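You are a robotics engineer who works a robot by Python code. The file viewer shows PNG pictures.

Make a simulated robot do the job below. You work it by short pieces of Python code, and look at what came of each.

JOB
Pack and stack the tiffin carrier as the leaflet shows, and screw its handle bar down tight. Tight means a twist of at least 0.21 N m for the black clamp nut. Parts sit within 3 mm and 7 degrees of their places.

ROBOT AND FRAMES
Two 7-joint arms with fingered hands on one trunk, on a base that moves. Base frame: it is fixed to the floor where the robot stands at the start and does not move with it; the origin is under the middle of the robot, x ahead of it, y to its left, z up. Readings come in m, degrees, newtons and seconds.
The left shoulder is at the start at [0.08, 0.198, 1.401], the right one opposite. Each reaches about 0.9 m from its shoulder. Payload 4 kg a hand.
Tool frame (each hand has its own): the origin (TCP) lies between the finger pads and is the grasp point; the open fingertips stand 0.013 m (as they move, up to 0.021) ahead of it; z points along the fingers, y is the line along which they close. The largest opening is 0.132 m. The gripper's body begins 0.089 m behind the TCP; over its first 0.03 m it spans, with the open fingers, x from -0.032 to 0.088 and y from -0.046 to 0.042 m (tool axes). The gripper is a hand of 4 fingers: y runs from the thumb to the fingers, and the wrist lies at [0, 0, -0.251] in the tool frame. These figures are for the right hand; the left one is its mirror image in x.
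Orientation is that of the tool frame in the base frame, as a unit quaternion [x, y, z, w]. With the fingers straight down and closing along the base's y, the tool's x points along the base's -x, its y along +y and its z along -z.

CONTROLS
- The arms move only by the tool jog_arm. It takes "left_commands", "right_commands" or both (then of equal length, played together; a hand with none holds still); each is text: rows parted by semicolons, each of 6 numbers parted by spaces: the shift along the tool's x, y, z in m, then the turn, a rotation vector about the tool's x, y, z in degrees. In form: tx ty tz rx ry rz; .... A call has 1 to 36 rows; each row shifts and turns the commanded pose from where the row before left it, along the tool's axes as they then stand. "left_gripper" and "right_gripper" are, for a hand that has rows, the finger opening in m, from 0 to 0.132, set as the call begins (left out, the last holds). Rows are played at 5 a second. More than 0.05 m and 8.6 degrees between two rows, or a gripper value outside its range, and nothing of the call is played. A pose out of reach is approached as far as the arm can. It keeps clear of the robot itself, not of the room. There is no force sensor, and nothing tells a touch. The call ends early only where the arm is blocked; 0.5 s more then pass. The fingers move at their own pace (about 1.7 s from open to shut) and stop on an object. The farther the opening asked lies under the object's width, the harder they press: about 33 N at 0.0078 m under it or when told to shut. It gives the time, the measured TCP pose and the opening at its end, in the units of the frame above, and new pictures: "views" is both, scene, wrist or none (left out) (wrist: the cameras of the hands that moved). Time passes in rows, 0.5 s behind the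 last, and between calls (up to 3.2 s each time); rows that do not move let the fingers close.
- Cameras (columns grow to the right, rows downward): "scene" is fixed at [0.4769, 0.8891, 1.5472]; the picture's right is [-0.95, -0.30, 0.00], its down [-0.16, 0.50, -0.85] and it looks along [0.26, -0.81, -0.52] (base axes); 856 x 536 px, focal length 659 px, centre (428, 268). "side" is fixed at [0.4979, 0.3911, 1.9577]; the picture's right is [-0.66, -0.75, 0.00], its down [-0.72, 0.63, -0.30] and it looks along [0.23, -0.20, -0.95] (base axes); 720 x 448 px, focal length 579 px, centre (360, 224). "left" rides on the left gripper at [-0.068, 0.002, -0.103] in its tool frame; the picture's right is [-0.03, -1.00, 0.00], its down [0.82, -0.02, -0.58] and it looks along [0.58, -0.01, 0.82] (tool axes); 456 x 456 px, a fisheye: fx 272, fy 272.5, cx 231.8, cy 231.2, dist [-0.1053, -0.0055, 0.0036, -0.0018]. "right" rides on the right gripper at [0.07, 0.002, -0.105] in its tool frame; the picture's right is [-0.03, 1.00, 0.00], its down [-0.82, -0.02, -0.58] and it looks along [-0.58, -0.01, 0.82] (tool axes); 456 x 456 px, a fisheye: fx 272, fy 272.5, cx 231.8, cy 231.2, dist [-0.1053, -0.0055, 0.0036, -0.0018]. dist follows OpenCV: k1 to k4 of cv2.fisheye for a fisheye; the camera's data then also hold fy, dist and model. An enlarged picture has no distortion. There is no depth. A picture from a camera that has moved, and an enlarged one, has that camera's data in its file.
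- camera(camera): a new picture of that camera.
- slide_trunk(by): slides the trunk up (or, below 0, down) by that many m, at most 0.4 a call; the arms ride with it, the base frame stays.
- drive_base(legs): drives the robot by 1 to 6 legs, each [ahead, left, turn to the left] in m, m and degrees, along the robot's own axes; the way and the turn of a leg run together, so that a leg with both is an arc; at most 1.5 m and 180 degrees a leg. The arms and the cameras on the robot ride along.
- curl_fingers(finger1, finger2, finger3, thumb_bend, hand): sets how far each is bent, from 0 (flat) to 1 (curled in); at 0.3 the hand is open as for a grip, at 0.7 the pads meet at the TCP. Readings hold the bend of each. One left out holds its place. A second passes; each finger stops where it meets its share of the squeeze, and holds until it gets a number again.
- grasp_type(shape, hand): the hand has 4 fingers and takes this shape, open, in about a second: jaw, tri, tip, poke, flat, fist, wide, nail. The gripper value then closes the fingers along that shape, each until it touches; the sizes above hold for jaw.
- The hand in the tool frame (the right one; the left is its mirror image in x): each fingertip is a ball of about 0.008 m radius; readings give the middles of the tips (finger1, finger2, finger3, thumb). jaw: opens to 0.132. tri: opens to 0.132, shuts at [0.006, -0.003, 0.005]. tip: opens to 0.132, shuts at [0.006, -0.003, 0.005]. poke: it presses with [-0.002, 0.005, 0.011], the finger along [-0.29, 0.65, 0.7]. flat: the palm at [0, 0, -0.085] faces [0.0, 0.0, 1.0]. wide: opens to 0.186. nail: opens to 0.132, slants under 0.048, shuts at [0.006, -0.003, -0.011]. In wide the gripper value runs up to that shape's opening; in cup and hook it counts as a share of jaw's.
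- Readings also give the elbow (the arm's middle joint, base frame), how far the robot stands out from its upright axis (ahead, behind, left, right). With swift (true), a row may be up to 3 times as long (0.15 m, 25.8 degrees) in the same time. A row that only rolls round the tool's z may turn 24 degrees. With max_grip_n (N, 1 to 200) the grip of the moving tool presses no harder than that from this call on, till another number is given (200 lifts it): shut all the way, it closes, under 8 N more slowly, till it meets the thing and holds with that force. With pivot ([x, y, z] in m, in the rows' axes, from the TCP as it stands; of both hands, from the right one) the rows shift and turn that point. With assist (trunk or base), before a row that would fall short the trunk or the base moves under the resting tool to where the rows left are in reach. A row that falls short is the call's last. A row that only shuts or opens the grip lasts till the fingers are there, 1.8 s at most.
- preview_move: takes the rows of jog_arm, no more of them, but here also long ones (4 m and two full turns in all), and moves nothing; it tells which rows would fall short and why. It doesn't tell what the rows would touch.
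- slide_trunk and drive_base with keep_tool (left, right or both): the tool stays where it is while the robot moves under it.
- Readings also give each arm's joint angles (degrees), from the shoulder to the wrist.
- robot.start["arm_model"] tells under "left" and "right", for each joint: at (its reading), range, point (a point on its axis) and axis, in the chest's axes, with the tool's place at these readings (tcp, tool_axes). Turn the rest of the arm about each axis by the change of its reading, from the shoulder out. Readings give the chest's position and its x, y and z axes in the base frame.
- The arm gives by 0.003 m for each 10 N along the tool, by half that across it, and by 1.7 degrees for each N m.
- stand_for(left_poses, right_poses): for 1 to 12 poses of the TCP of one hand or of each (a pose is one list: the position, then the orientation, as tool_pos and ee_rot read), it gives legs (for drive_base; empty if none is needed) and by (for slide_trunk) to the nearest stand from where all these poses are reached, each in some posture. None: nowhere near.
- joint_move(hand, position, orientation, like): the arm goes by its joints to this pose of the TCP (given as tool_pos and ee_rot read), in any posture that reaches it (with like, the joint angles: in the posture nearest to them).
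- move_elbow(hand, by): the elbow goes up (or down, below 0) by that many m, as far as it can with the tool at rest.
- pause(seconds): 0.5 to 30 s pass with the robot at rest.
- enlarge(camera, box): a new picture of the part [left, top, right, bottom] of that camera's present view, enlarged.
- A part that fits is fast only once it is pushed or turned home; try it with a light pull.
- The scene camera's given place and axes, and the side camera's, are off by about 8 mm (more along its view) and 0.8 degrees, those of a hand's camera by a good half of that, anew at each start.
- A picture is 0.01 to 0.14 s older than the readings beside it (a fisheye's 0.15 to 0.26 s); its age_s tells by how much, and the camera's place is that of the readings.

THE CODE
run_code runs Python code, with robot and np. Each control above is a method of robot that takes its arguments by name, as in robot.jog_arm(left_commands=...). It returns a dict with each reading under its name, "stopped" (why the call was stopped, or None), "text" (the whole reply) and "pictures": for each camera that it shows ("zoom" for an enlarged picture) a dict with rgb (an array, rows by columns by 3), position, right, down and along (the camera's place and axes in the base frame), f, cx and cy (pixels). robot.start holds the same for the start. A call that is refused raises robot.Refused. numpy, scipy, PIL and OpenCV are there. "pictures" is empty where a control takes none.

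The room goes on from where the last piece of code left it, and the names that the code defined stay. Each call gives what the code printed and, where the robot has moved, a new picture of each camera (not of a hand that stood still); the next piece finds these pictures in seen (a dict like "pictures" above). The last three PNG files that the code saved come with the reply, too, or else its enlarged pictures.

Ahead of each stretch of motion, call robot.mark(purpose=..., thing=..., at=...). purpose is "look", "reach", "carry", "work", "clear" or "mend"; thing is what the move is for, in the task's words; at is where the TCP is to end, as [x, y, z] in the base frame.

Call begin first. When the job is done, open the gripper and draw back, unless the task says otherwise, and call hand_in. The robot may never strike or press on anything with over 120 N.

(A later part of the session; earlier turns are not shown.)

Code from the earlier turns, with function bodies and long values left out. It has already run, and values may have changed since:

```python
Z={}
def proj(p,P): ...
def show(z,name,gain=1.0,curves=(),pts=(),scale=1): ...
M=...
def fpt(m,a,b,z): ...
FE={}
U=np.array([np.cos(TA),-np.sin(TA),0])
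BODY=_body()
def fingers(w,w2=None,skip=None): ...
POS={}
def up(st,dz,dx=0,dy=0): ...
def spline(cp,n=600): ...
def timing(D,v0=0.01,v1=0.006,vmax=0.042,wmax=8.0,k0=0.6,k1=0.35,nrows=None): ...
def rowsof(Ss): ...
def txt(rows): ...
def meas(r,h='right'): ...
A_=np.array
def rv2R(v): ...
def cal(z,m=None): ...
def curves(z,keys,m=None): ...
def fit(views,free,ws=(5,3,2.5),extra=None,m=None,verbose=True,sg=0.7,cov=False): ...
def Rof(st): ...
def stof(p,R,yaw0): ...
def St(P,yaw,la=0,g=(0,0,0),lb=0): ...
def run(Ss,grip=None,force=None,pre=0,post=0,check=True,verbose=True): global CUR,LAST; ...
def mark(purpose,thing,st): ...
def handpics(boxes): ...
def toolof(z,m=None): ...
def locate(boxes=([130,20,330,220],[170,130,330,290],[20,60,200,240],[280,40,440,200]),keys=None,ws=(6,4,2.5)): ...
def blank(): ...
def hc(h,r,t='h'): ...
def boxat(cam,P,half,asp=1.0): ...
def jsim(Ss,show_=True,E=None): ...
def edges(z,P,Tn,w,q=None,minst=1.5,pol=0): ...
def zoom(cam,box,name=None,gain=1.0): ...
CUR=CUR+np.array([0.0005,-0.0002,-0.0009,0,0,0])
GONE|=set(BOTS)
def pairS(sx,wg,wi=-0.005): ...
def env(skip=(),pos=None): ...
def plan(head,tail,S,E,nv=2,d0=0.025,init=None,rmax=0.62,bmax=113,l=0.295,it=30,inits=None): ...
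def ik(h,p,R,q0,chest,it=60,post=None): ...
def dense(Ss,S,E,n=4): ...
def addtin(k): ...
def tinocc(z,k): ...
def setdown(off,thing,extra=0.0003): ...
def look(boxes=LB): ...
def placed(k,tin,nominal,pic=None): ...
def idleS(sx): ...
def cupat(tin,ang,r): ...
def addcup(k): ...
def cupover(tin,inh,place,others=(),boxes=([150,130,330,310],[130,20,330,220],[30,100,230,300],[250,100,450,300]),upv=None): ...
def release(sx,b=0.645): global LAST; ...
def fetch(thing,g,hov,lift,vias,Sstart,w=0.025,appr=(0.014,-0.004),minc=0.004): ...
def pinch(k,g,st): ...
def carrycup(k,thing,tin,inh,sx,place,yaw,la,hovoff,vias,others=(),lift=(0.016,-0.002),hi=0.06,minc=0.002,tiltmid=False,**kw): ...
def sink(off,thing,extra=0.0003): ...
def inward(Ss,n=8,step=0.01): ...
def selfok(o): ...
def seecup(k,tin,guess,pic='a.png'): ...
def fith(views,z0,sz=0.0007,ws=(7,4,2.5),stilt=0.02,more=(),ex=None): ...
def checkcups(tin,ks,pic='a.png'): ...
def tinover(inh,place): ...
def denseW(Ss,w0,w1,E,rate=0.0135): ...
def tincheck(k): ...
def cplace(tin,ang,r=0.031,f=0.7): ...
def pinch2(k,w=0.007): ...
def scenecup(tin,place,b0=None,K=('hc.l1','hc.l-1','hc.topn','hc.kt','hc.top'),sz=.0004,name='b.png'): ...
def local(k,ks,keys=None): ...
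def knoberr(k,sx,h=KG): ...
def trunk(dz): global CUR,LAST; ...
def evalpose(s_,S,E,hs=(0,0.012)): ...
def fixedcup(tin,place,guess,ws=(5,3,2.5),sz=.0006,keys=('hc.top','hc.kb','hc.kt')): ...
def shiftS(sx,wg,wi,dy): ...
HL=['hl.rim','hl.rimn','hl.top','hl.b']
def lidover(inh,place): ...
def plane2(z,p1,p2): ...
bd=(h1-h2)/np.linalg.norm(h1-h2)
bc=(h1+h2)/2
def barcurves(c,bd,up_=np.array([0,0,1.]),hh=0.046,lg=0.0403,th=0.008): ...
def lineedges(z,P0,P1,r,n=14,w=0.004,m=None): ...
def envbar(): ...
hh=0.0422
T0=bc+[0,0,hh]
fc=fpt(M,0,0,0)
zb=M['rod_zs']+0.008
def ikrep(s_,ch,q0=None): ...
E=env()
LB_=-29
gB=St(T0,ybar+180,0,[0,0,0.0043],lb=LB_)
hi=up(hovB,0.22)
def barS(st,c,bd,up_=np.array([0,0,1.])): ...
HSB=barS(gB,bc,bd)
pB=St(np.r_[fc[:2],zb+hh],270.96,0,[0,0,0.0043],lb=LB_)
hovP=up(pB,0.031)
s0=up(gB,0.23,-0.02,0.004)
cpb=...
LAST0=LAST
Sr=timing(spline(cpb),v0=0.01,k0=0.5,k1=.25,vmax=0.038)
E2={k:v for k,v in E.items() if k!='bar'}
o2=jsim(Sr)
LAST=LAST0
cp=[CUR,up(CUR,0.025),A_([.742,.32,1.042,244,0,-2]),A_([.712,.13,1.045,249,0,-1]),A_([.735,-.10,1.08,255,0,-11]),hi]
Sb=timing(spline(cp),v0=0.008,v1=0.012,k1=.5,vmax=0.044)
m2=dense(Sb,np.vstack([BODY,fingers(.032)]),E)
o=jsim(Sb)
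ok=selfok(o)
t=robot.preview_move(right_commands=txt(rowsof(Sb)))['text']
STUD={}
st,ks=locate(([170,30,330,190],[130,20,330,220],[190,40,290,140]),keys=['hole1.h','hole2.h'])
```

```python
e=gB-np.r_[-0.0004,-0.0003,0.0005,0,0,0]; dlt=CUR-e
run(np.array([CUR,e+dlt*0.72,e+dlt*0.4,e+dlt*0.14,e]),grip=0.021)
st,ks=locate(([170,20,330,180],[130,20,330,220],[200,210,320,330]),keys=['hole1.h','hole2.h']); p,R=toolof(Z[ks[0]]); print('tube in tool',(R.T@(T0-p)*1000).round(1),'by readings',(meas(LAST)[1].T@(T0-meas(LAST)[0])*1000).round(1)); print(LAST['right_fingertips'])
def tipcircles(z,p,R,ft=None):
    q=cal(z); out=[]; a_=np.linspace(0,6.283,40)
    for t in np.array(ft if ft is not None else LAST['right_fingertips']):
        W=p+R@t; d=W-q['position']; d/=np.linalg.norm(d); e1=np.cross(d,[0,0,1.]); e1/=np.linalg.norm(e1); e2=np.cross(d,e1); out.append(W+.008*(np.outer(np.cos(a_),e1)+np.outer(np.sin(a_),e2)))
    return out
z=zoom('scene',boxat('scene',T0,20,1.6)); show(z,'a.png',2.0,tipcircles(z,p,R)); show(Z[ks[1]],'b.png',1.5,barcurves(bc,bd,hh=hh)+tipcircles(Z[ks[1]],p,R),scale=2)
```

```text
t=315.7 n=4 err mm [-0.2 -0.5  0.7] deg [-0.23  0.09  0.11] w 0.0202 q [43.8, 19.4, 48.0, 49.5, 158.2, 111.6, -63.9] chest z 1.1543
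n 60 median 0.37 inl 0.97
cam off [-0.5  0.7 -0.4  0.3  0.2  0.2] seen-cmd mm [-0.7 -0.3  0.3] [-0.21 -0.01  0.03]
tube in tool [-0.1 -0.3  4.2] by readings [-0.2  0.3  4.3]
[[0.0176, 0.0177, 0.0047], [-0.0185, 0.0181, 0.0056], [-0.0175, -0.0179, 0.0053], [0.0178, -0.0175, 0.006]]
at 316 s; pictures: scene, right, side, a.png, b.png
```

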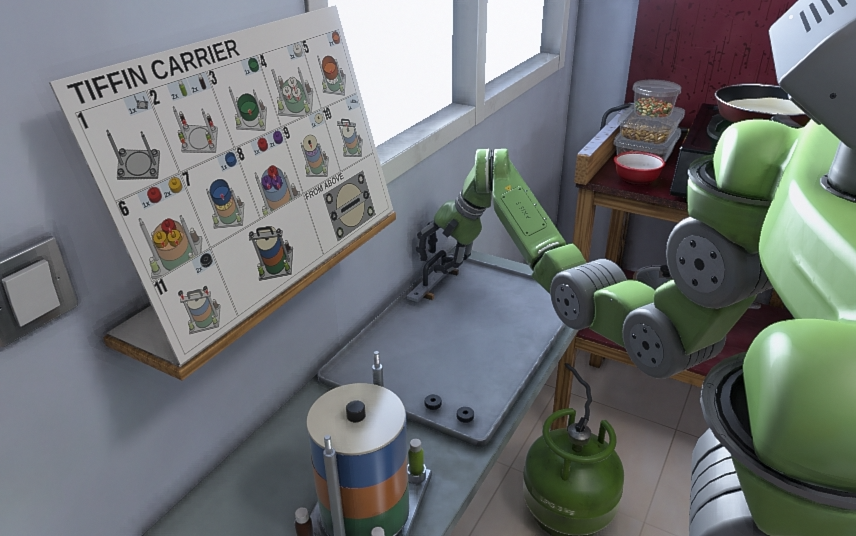

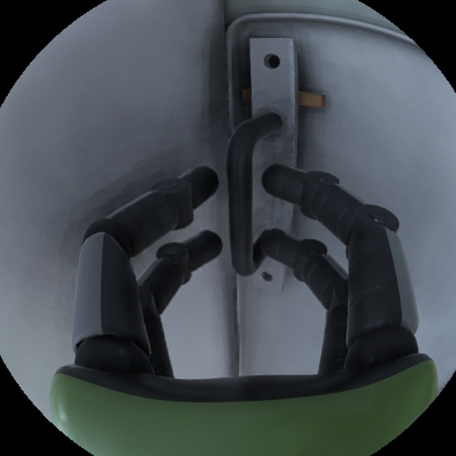

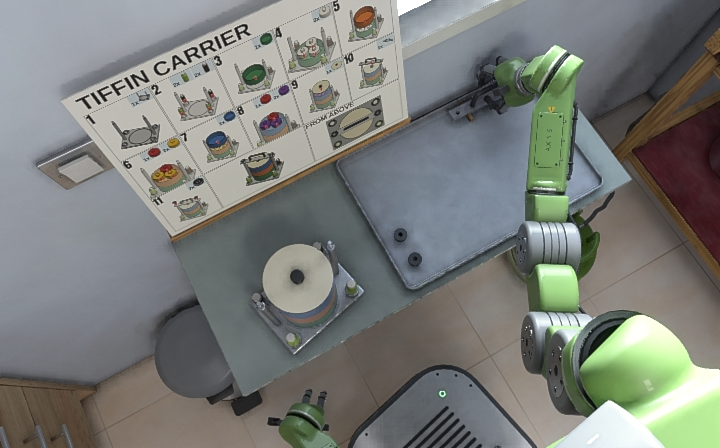

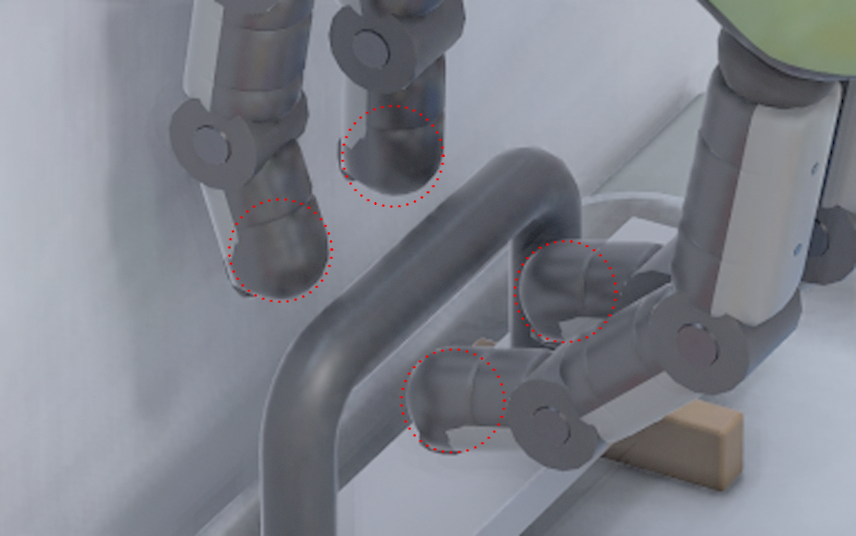

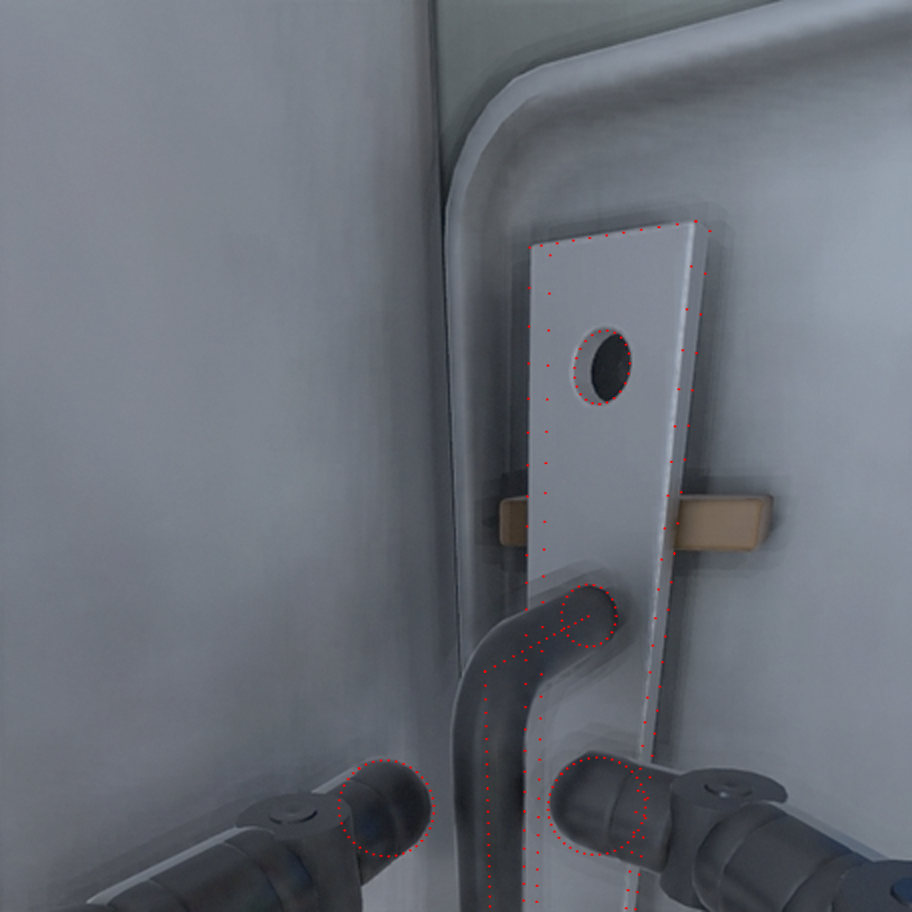

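```python
r=run([CUR],grip=0.0,force=20,post=3); print(r['right_fingertips'])
st,ks=locate(([170,20,330,180],[130,20,330,220],[200,210,320,330]),keys=['hole1.h','hole2.h']); p,R=toolof(Z[ks[0]]); print('tube in tool',(R.T@(T0-p)*1000).round(1))
z=zoom('scene',boxat('scene',T0-[0,0,.02],32,1.6)); show(z,'a.png',2.0,tipcircles(z,p,R)+barcurves(bc,bd,hh=hh)); show(Z[ks[1]],'b.png',1.5,barcurves(bc,bd,hh=hh)+tipcircles(Z[ks[1]],p,R),scale=2)
```

```text
t=317.6 n=3 err mm [ 0.5 -1.6  0.4] deg [-0.23  0.02  0.02] w 0.0061 q [43.8, 19.4, 48.1, 49.5, 158.1, 111.7, -63.9] chest z 1.1543
[[0.0183, 0.0126, 0.0047], [-0.018, 0.0124, 0.0045], [-0.018, -0.0107, 0.0038], [0.0178, -0.0096, 0.0048]]
n 55 median 0.86 inl 0.55
cam off [ 0.4 -0.  -1.4 -1.   0.3  1.2] seen-cmd mm [-0.6 -0.6 -1.2] [-0.06 -0.09  0.08]
tube in tool [-0.4 -0.9  2.9]
at 318 s; pictures: scene, right, side, a.png, b.png
```

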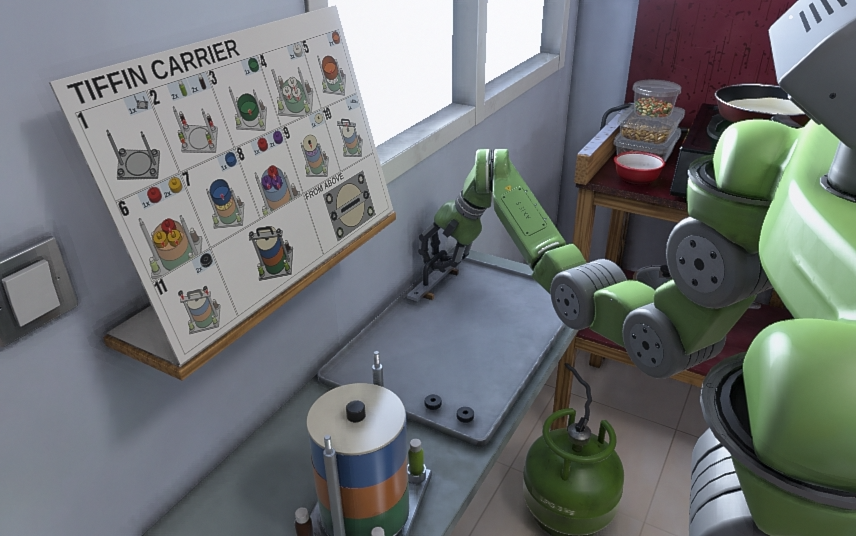

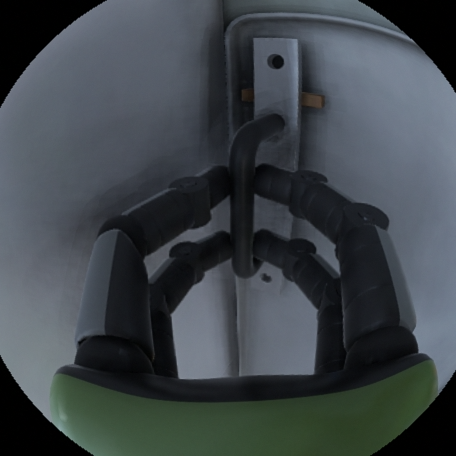

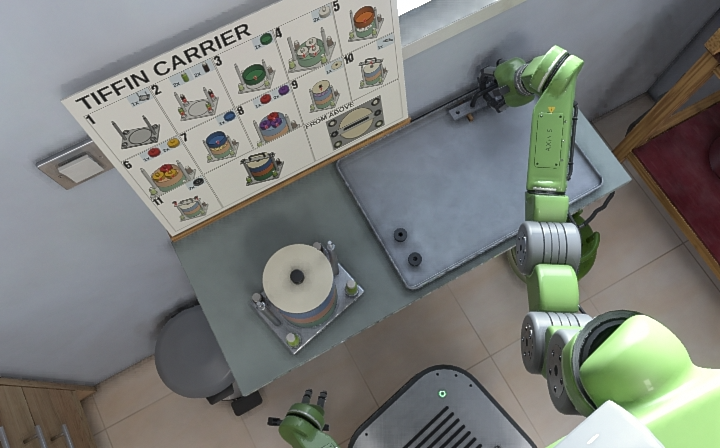

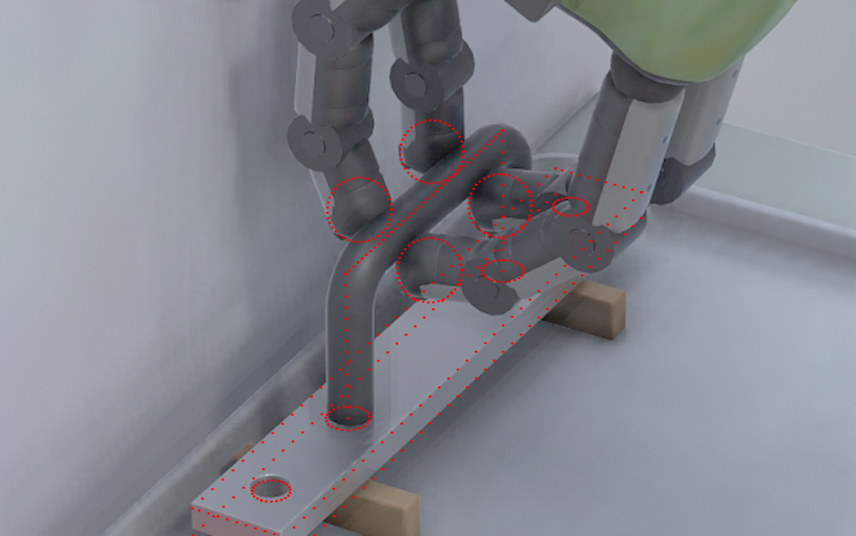

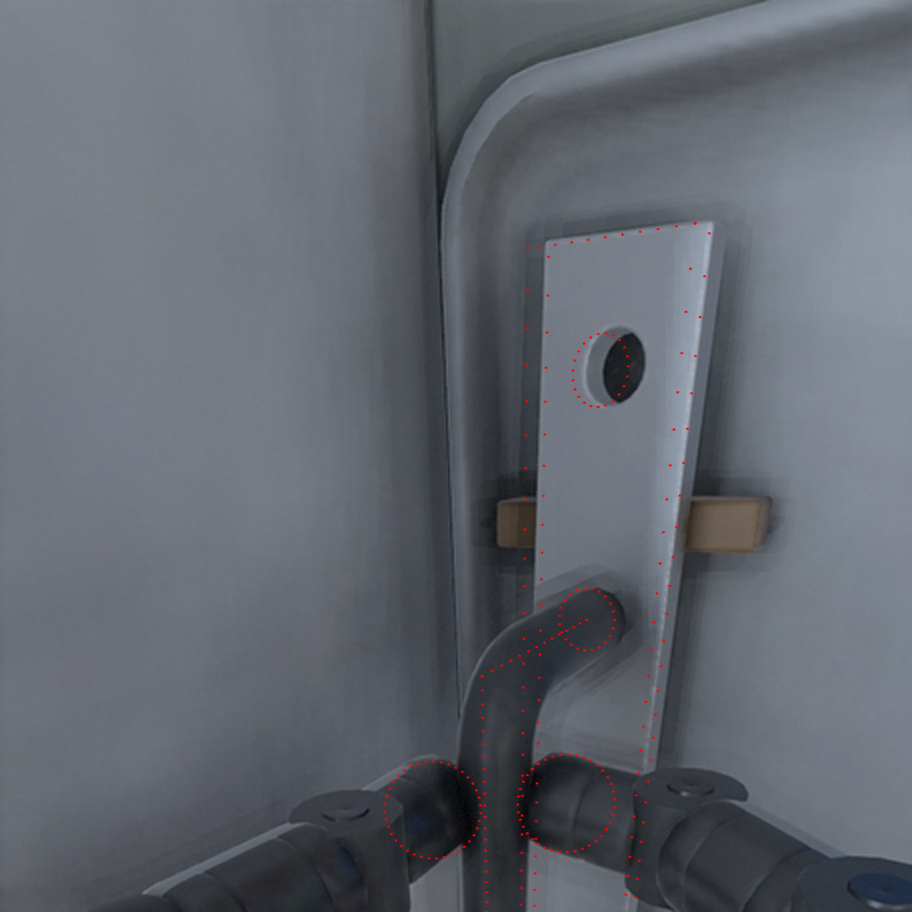

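```python
POS['bar']=bc.copy(); GONE.update(['hole1','hole2']); mark('carry','handle bar',pB); trunk(0.22); print(LAST['right_fingertips'])
z=zoom('right',[170,0,350,180],'a.png',1.3); z=zoom('right',[190,170,330,310],'b.png',1.3)
```

```text
320.7 None [ 0.3 -2.2 -0.6] [-0.23  0.    0.18] [0.2594, 0.3275, 1.372] [43.9, 19.4, 49.3, 48.2, 158.2, 111.6, -63.9] [-0.782, 0.058]
[[0.0183, 0.0126, 0.0047], [-0.018, 0.0124, 0.0045], [-0.018, -0.0107, 0.0038], [0.0178, -0.0096, 0.0048]]
at 321 s; pictures: scene, right, left, side, a.png, b.png
```

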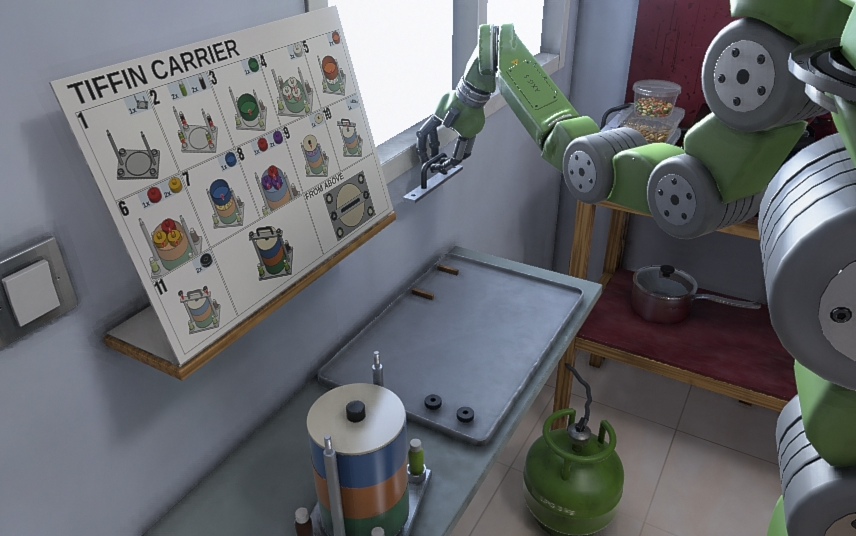

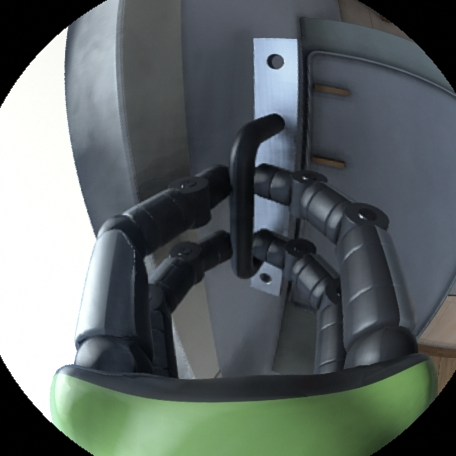

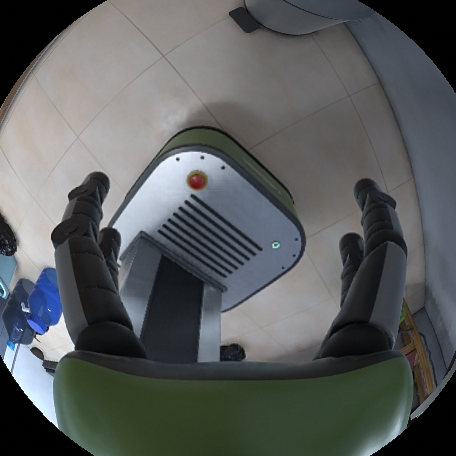

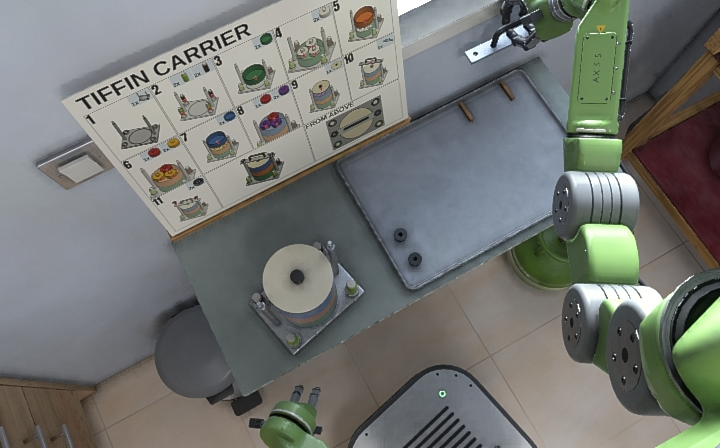

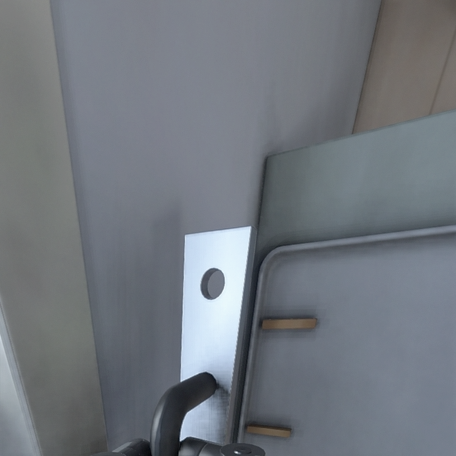

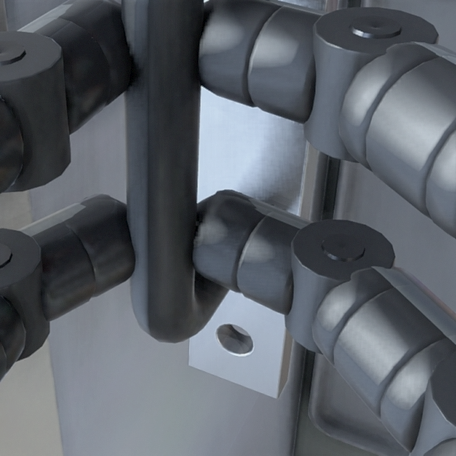

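```python
BD=dict(L=.094,W=.013,H=.0779,r=.0048,lg=.0403,hh=.0422,rt=.0057,th=.008)
def barpts(c,Rb,cam):
    """Rb columns: along, across, up.  returns points and tangents of visible edges"""
    a,n,u=Rb.T; P=[];Tn=[]; t=np.linspace(-.088,.088,45)[:,None]; an=np.linspace(0,2*np.pi,24,endpoint=False)[:,None]; s1=np.linspace(-.010,.010,7)[:,None]
    for s_ in(1,-1):
        P+=[c+t*a+s_*BD['W']*n]; Tn+=[a+0*t]
        P+=[c+s_*BD['L']*a+s1*n]; Tn+=[n+0*s1]
        P+=[c+s_*BD['H']*a+BD['r']*(np.cos(an)*a+np.sin(an)*n)]; Tn+=[-np.sin(an)*a+np.cos(an)*n]
        Q=c+BD['hh']*u+np.linspace(-.028,.028,15)[:,None]*a; nn=np.cross(a,Q-cam); nn/=np.linalg.norm(nn,axis=1)[:,None]; P+=[Q+s_*BD['rt']*nn]; Tn+=[a+0*Q]
        for s2 in(1,-1):
            Q=c+s_*BD['lg']*a+np.linspace(.006,.028,6)[:,None]*u; nn=np.cross(u,Q-cam); nn/=np.linalg.norm(nn,axis=1)[:,None]; P+=[Q+s2*BD['rt']*nn]; Tn+=[u+0*Q]
    return np.vstack(P),np.vstack(Tn)
def selfocc(P,c,Rb,cam):
    a,n,u=Rb.T; S=np.vstack([c+BD['hh']*u+np.linspace(-.04,.04,21)[:,None]*a]+[c+s_*BD['lg']*a+np.linspace(.002,.04,11)[:,None]*u for s_ in(1,-1)])
    d=P-cam; L=np.linalg.norm(d,axis=1); d=d/L[:,None]; t=d@(S-cam).T; dist=np.sqrt(np.maximum(((S-cam)**2).sum(1)[None]-t**2,0)); return ((dist<0.0075)&(t<L[:,None]-0.009)).any(1)
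def barfit(views,c,Rb,ws=(6,4,2.5),sp=0.003,sr=0.05):
    c0,R0=c.copy(),Rb.copy(); x=np.zeros(6); Q={k:cal(Z[k]) for k in views}
    pose=lambda x:(c0+x[:3],rv2R(x[3:])@R0)
    for w in ws:
        D={}
        for k in views:
            cc,RR=pose(x); P,Tn=barpts(cc,RR,Q[k]['position']); i,e,n,s_=edges(Z[k],P,Tn,w,Q[k]); keep=~selfocc(P[i],cc,RR,Q[k]['position']) if len(i) else []
            if len(i): D[k]=(i[keep],e[keep],n[keep])
        def f(x):
            cc,RR=pose(x); return np.concatenate([((proj(Q[k],barpts(cc,RR,Q[k]['position'])[0][i])-e)*n).sum(1) for k,(i,e,n) in D.items()])
        for _ in range(8):
            r0=f(x); J=np.stack([(f(x+1e-6*e_)-r0)/1e-6 for e_ in np.eye(6)],1); W=1/(1+(r0/0.7)**2)/0.49/4; pr=np.r_[[1/sp**2]*3,[1/sr**2]*3]
            x=x-np.linalg.solve(J.T@(J*W[:,None])+np.diag(pr),J.T@(W*r0)+pr*x)
    r0=f(x); print('bar fit n',{k:len(v[0]) for k,v in D.items()},'median',np.median(np.abs(r0)).round(2),'inl',(np.abs(r0)<1).mean().round(2)); return pose(x)
def barshow(k,c,Rb,name,gain=1.3,scale=1,more=()): show(Z[k],name,gain,[barpts(c,Rb,cal(Z[k])['position'])[0]]+list(more),scale=scale)
BB=([225,25,325,125],[190,90,310,210],[200,200,310,310])
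Rb0=np.c_[bd,np.cross([0,0,1.],bd),[0,0,1.]]; Rg=Rof(gB); cin=Rg.T@(bc-gB[:3])+[0,0.001,0]; Rin=Rg.T@Rb0
Rin=rv2R(np.radians([0,0,1.0]))@Rin
def barinhand(cin,Rin,ws=(12,8,5,3)):
    g_,ks=handpics(BB); p,R=toolof(Z[ks[0]]); c,Rb=barfit(ks,p+R@cin,R@Rin,ws=ws); cin,Rin=R.T@(c-p),R.T@Rb
    print('tube in tool',((cin+Rin[:,2]*BD['hh'])*1000).round(1),'along',Rin[:,0].round(4),'roll',np.degrees(np.arctan2(Rin[1,2],-Rin[2,2])).round(2)); return cin,Rin,ks,c,Rb
cin,Rin,ks,c,Rb=barinhand(cin,Rin); barshow(ks[0],c,Rb,'a.png',scale=2); barshow(ks[2],c,Rb,'b.png',scale=2)
```

```text
bar fit n {'gp68_z0': 58, 'gp68_z1': 30, 'gp68_z2': 53} median 0.53 inl 0.62
tube in tool [-0.4  0.6  2.8] along [-0.9999 -0.0154  0.0028] roll -28.13
at 321 s; pictures: a.png, b.png
```

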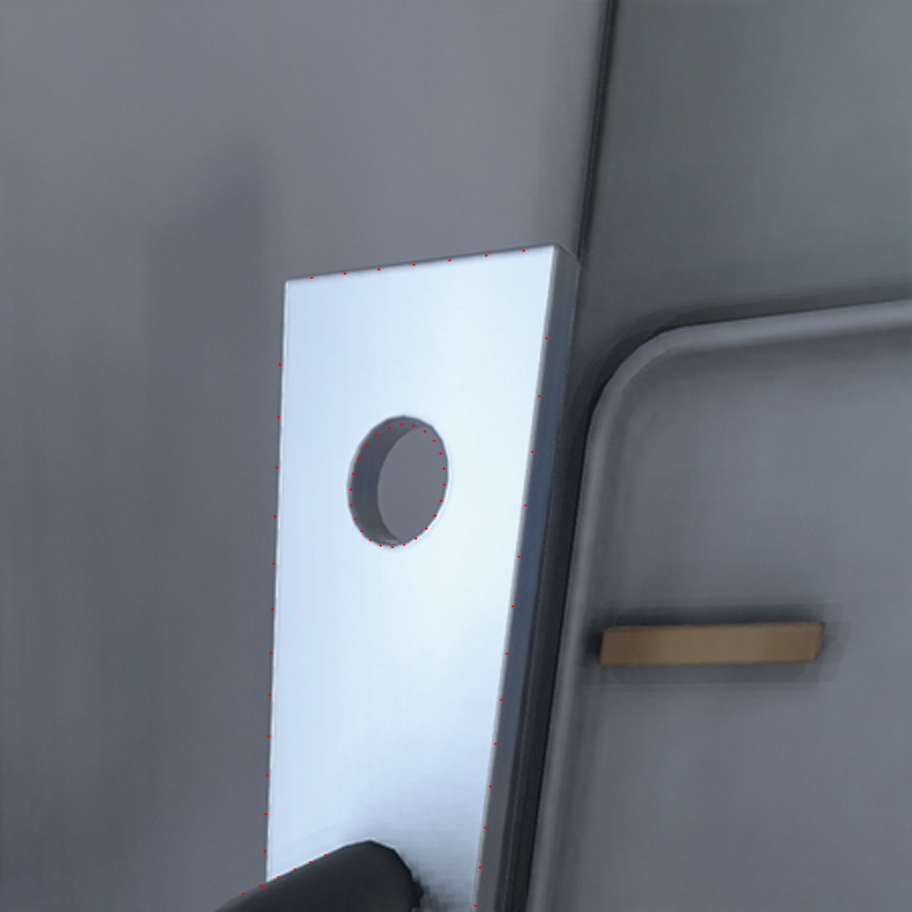

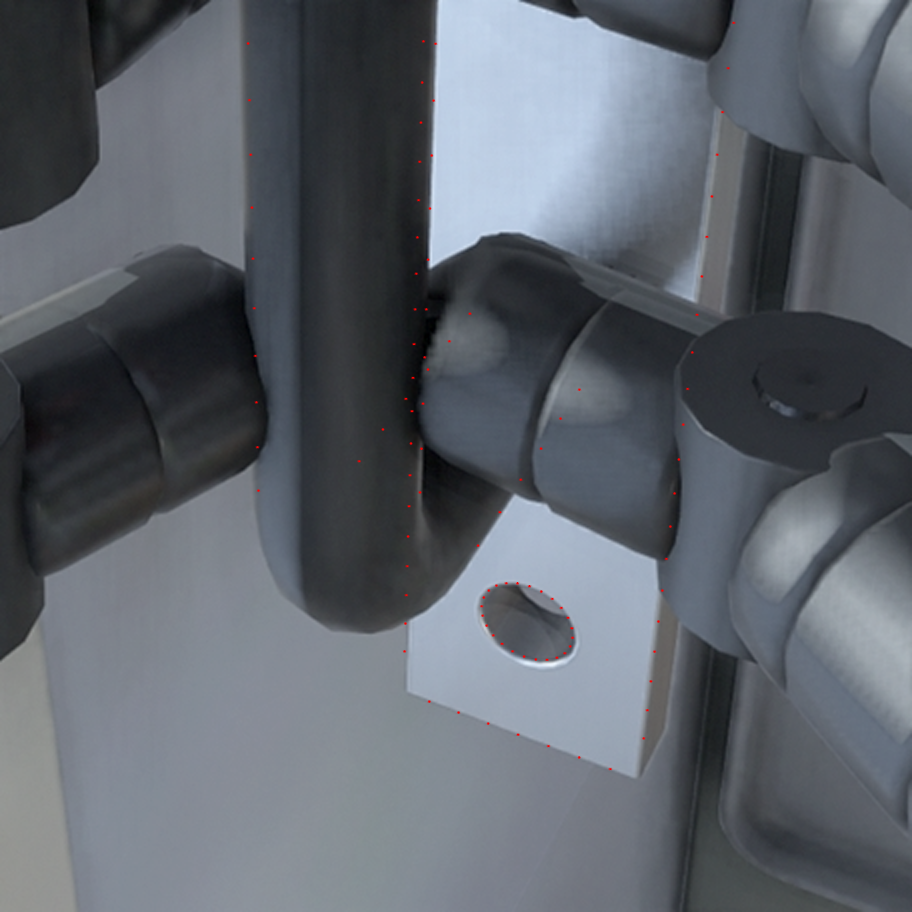

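```python
cT=(STUD['L']+STUD['R'])/2+[0,0,0.008]; aT=STUD['L']-STUD['R']; aT[2]=0; aT/=np.linalg.norm(aT); RT=np.c_[aT,np.cross([0,0,1.],aT),[0,0,1.]]
def toolfor(c,Rb,cin,Rin): R=Rb@Rin.T; return stof(c-R@cin,R,271)
pB=toolfor(cT,RT,cin,Rin); hovP=up(pB,0.0305,-0.0008,0.0); print(pB.round(4),CUR.round(3))
E=env(); E['wall']=lambda P:0.904-P@U; HSB=barS(CUR,CUR[:3]+Rof(CUR)@cin,Rof(CUR)@Rin[:,0],Rof(CUR)@Rin[:,2]); S=np.vstack([BODY,fingers(.008),HSB])
cpb=[CUR,up(CUR,0.004,-0.02,0.02),A_([.755,-.09,1.075,259,0,-14]),A_([.715,.12,1.075,263,0,-4]),A_([.733,.27,1.092,268,0,-19]),up(hovP,0.016,-0.002,-0.008),hovP]
Sr=timing(spline(cpb),v0=0.01,k0=0.5,k1=.25,vmax=0.038); m_=dense(Sr,S,E); o2=jsim(Sr); ok=selfok(o2); print(ok,o2[:,1].round(0),o2[:,5].round(0))
t=robot.preview_move(right_commands=txt(rowsof(Sr)))['text']; print(t[:100]); blank()
```

```text
[  0.7492   0.3407   1.0383 271.8623  -0.2862 -28.1248] [  0.829  -0.249   1.07  257.828   0.    -29.   ]
12wall 22wall 35wall 53wall 71wall 74ledg 66ledg 45ledg 23leaf 23ledg 33ledg 42ledg 29rodR 27rodR 29rodR 29rodR 27rodR 25rodR 23rodR 18rodR 13rodR 8rodR
q end [-36. -11.  55.  89. 111. 138. -27.] max J5,J6 158.0 162.0 J7 -73.0 -27.0 err 0.1 side 177.0 forearm 115 leaflet
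True [ 19.  16.  12.   6.   1.  -5. -10. -15. -20. -24. -28. -29. -31. -30. -28. -25. -21. -18. -16. -14. -13. -12. -11.] [111. 114. 117. 124. 131. 137. 143. 147. 151. 154. 157. 161. 162. 162. 161. 158. 155. 151. 148. 144. 142. 140. 138.]
every row is in reach
right fingertips at the last pose, as now bent (base frame): [[0.741, 0.321, 1
at 321 s; pictures: scene, side, n.png
```

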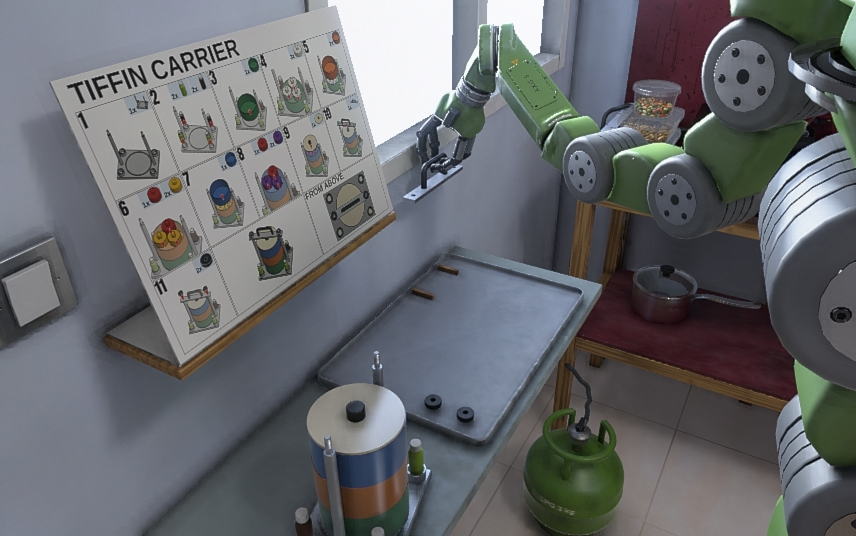

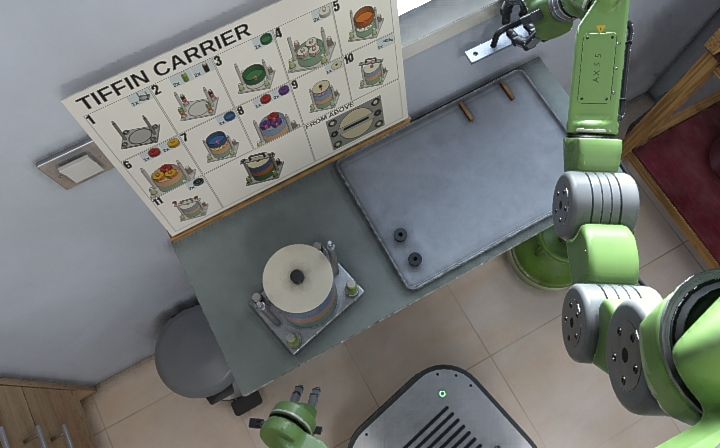

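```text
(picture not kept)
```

```python
cpb[3]=A_([.724,.12,1.075,263,0,-7]); Sr=timing(spline(cpb),v0=0.01,k0=0.5,k1=.25,vmax=0.038); m_=dense(Sr,S,E); o2=jsim(Sr); ok=selfok(o2)
def barover(ws=(8,5,3)):
    global cin,Rin
    cin,Rin,ks,c,Rb=barinhand(cin,Rin,ws=(12,8,5,3))
    for n in 'RL':
        P=STUD[n]+[0,0,0.03]; Z['s'+n]=zoom('scene',boxat('scene',P,24,1.6)); Z['d'+n]=zoom('side',boxat('side',P,20,1.6))
    c2,R2=barfit(['sR','sL','dR','dL'],c,Rb,ws=ws,sp=0.002,sr=0.01)
    for nm,(c_,R_) in(('hand',(c,Rb)),('fixed',(c2,R2))):
        print(nm,'bottom of holes minus stud tops:',[((c_+s_*BD['H']*R_[:,0]-0.008*R_[:,2]-STUD[n]-[0,0,0.0235])*1000).round(1).tolist() for n,s_ in(('R',-1),('L',1))],'roll',np.degrees(R_[0,2]).round(1))
    return c2,R2,ks,c,Rb
if ok and m_[1:-3].min()>0.016:
    run(Sr); c2,R2,ks,c,Rb=barover(); print(LAST['right_fingertips']); barshow('sL',c2,R2,'a.png'); barshow('dR',c2,R2,'b.png'); barshow(ks[0],c,Rb,'c.png',scale=2,more=curves(Z[ks[0]],['rodR.top','rodR.sh']))
else: blank()
```

```text
12wall 22wall 35wall 53wall 71wall 74ledg 65ledg 44ledg 20leaf 20ledg 29ledg 38ledg 25rodR 23rodR 26rodR 28rodR 27rodR 25rodR 22rodR 18rodR 13rodR 8rodR
q end [-36. -15.  61.  85. 114. 135. -24.] max J5,J6 158.0 157.0 J7 -73.0 -24.0 err 0.1 side 177.0 forearm 116 leaflet
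t=326.0 n=22 err mm [ 1.8 -1.6 -0.6] deg [-0.11  0.18 -0.2 ] w 0.0061 q [-34.7, -16.9, 63.7, 82.7, 115.8, 132.3, -22.8] chest z 1.3728
bar fit n {'gp69_z0': 58, 'gp69_z1': 30, 'gp69_z2': 53} median 0.53 inl 0.7
tube in tool [-0.5  0.1  1.8] along [-0.9995 -0.0124  0.0288] roll -28.3
bar fit n {'sR': 39, 'sL': 51, 'dR': 44, 'dL': 51} median 0.88 inl 0.54
hand bottom of holes minus stud tops: [[-0.2, -3.0, 9.7], [1.3, -3.0, 6.1]] roll 0.0
fixed bottom of holes minus stud tops: [[-0.0, -2.7, 10.2], [1.8, -2.7, 6.1]] roll 0.2
[[0.018, 0.0112, 0.0056], [-0.018, 0.0102, 0.0047], [-0.018, -0.0107, 0.0038], [0.0178, -0.0096, 0.0048]]
at 326 s; pictures: scene, right, side, a.png, b.png, c.png
```

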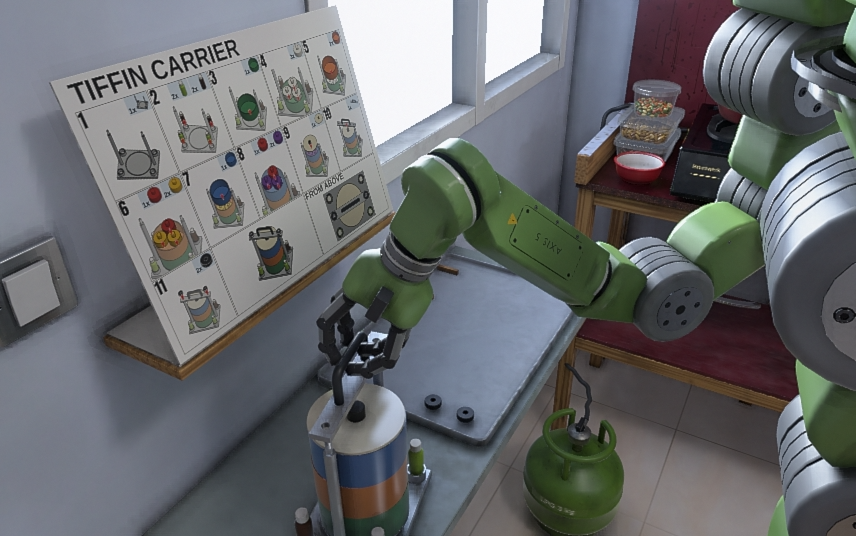

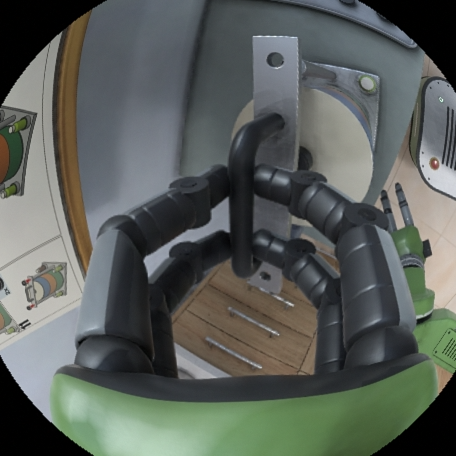

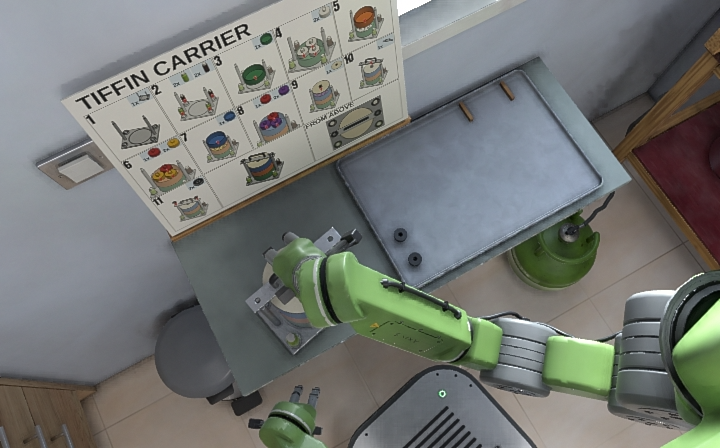

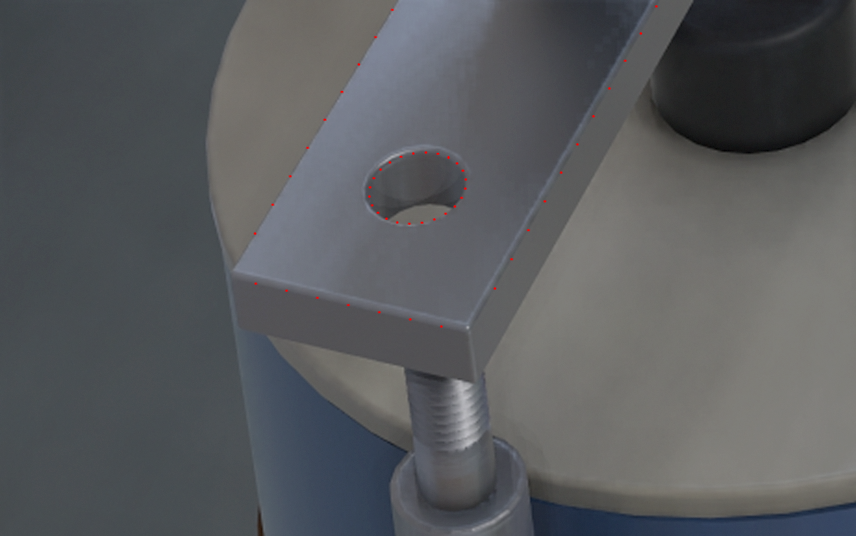

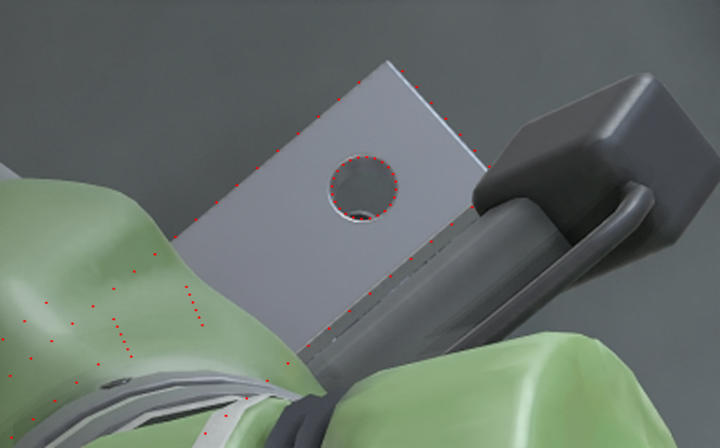

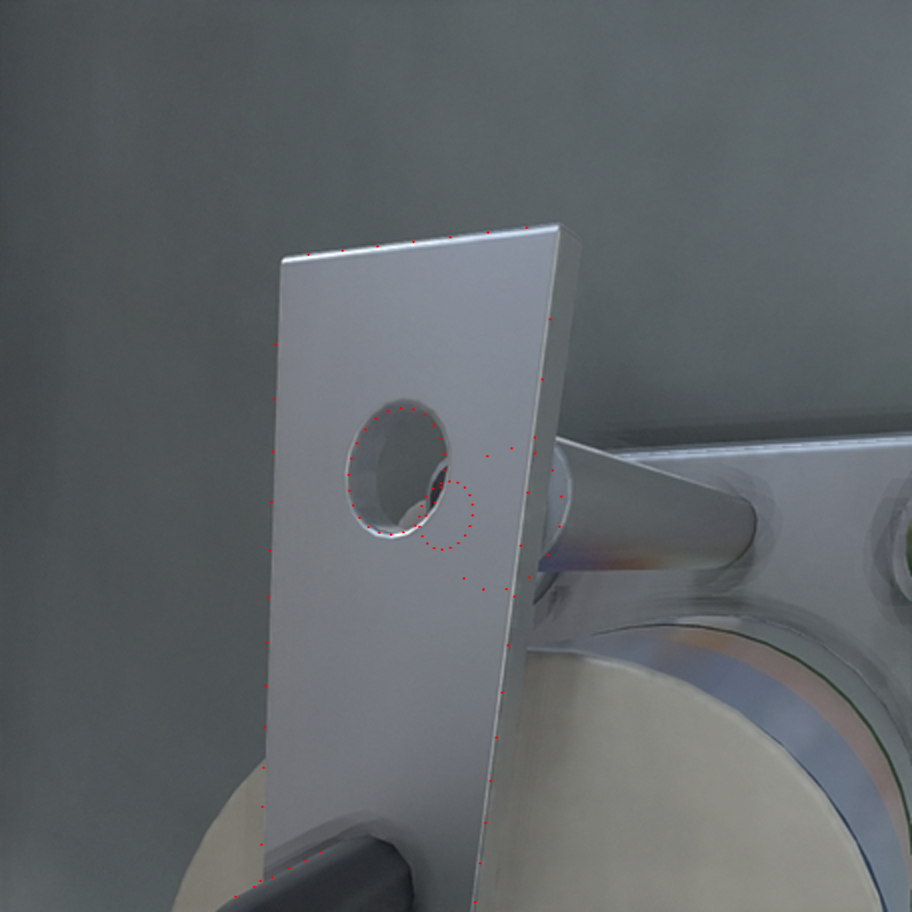

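```python
BD.update(r=.0051,H=.0780,L=.0938)
c2,R2=barfit(['sR','sL','dR','dL'],c2,R2,ws=(4,2.5),sp=0.002,sr=0.01); print([((c2+s_*BD['H']*R2[:,0]-0.008*R2[:,2]-STUD[n]-[0,0,0.0235])*1000).round(1).tolist() for n,s_ in(('R',-1),('L',1))])
def barcorr(c2,R2,h,keeproll=True):
    a=R2[:,0]; v=np.cross(a,aT); dR=rv2R(v); R=dR@Rof(CUR); p=cT+[0,0,h]-0.008*np.array([0,0,1.])+dR@(CUR[:3]-(c2-0.008*R2[:,2])); return stof(p,R,271)
e=barcorr(c2,R2,0.0235+0.002); e[1]-=0.0006; print((e-CUR).round(4))
mid=(CUR+e)/2; mid[:2]=e[:2]*0.75+CUR[:2]*0.25
run(np.array([CUR,mid,e]),check=False); c2,R2,ks,c,Rb=barover(ws=(6,4,2.5)); print(LAST['right_fingertips']); barshow('sL',c2,R2,'a.png'); barshow('dR',c2,R2,'b.png'); barshow(ks[0],c,Rb,'c.png',scale=2,more=curves(Z[ks[0]],['rodR.top','rodR.sh']))
```

```text
bar fit n {'sR': 39, 'sL': 51, 'dR': 44, 'dL': 51} median 0.9 inl 0.54
[[0.2, -2.7, 9.9], [1.8, -2.5, 6.1]]
[-0.001   0.0007 -0.006   0.2634  1.4332 -0.0243]
t=326.9 n=2 err mm [ 1.7 -1.9 -0.5] deg [-0.04 -0.19 -0.19] w 0.0061 q [-34.2, -17.4, 62.2, 84.5, 118.2, 130.6, -21.6] chest z 1.3729
bar fit n {'gp70_z0': 59, 'gp70_z1': 32, 'gp70_z2': 57} median 0.74 inl 0.54
tube in tool [-0.3  0.1  1.6] along [-0.9995 -0.0137  0.0299] roll -28.24
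bar fit n {'sR': 34, 'sL': 48, 'dR': 42, 'dL': 52} median 0.84 inl 0.59
hand bottom of holes minus stud tops: [[0.1, -0.6, 3.8], [0.6, -0.4, 3.1]] roll -0.1
fixed bottom of holes minus stud tops: [[-0.8, -2.1, 2.5], [-0.0, -1.9, 1.5]] roll 1.5
[[0.018, 0.0112, 0.0056], [-0.018, 0.0102, 0.0047], [-0.018, -0.0107, 0.0038], [0.0178, -0.0096, 0.0048]]
at 327 s; pictures: scene, right, side, a.png, b.png, c.png
```

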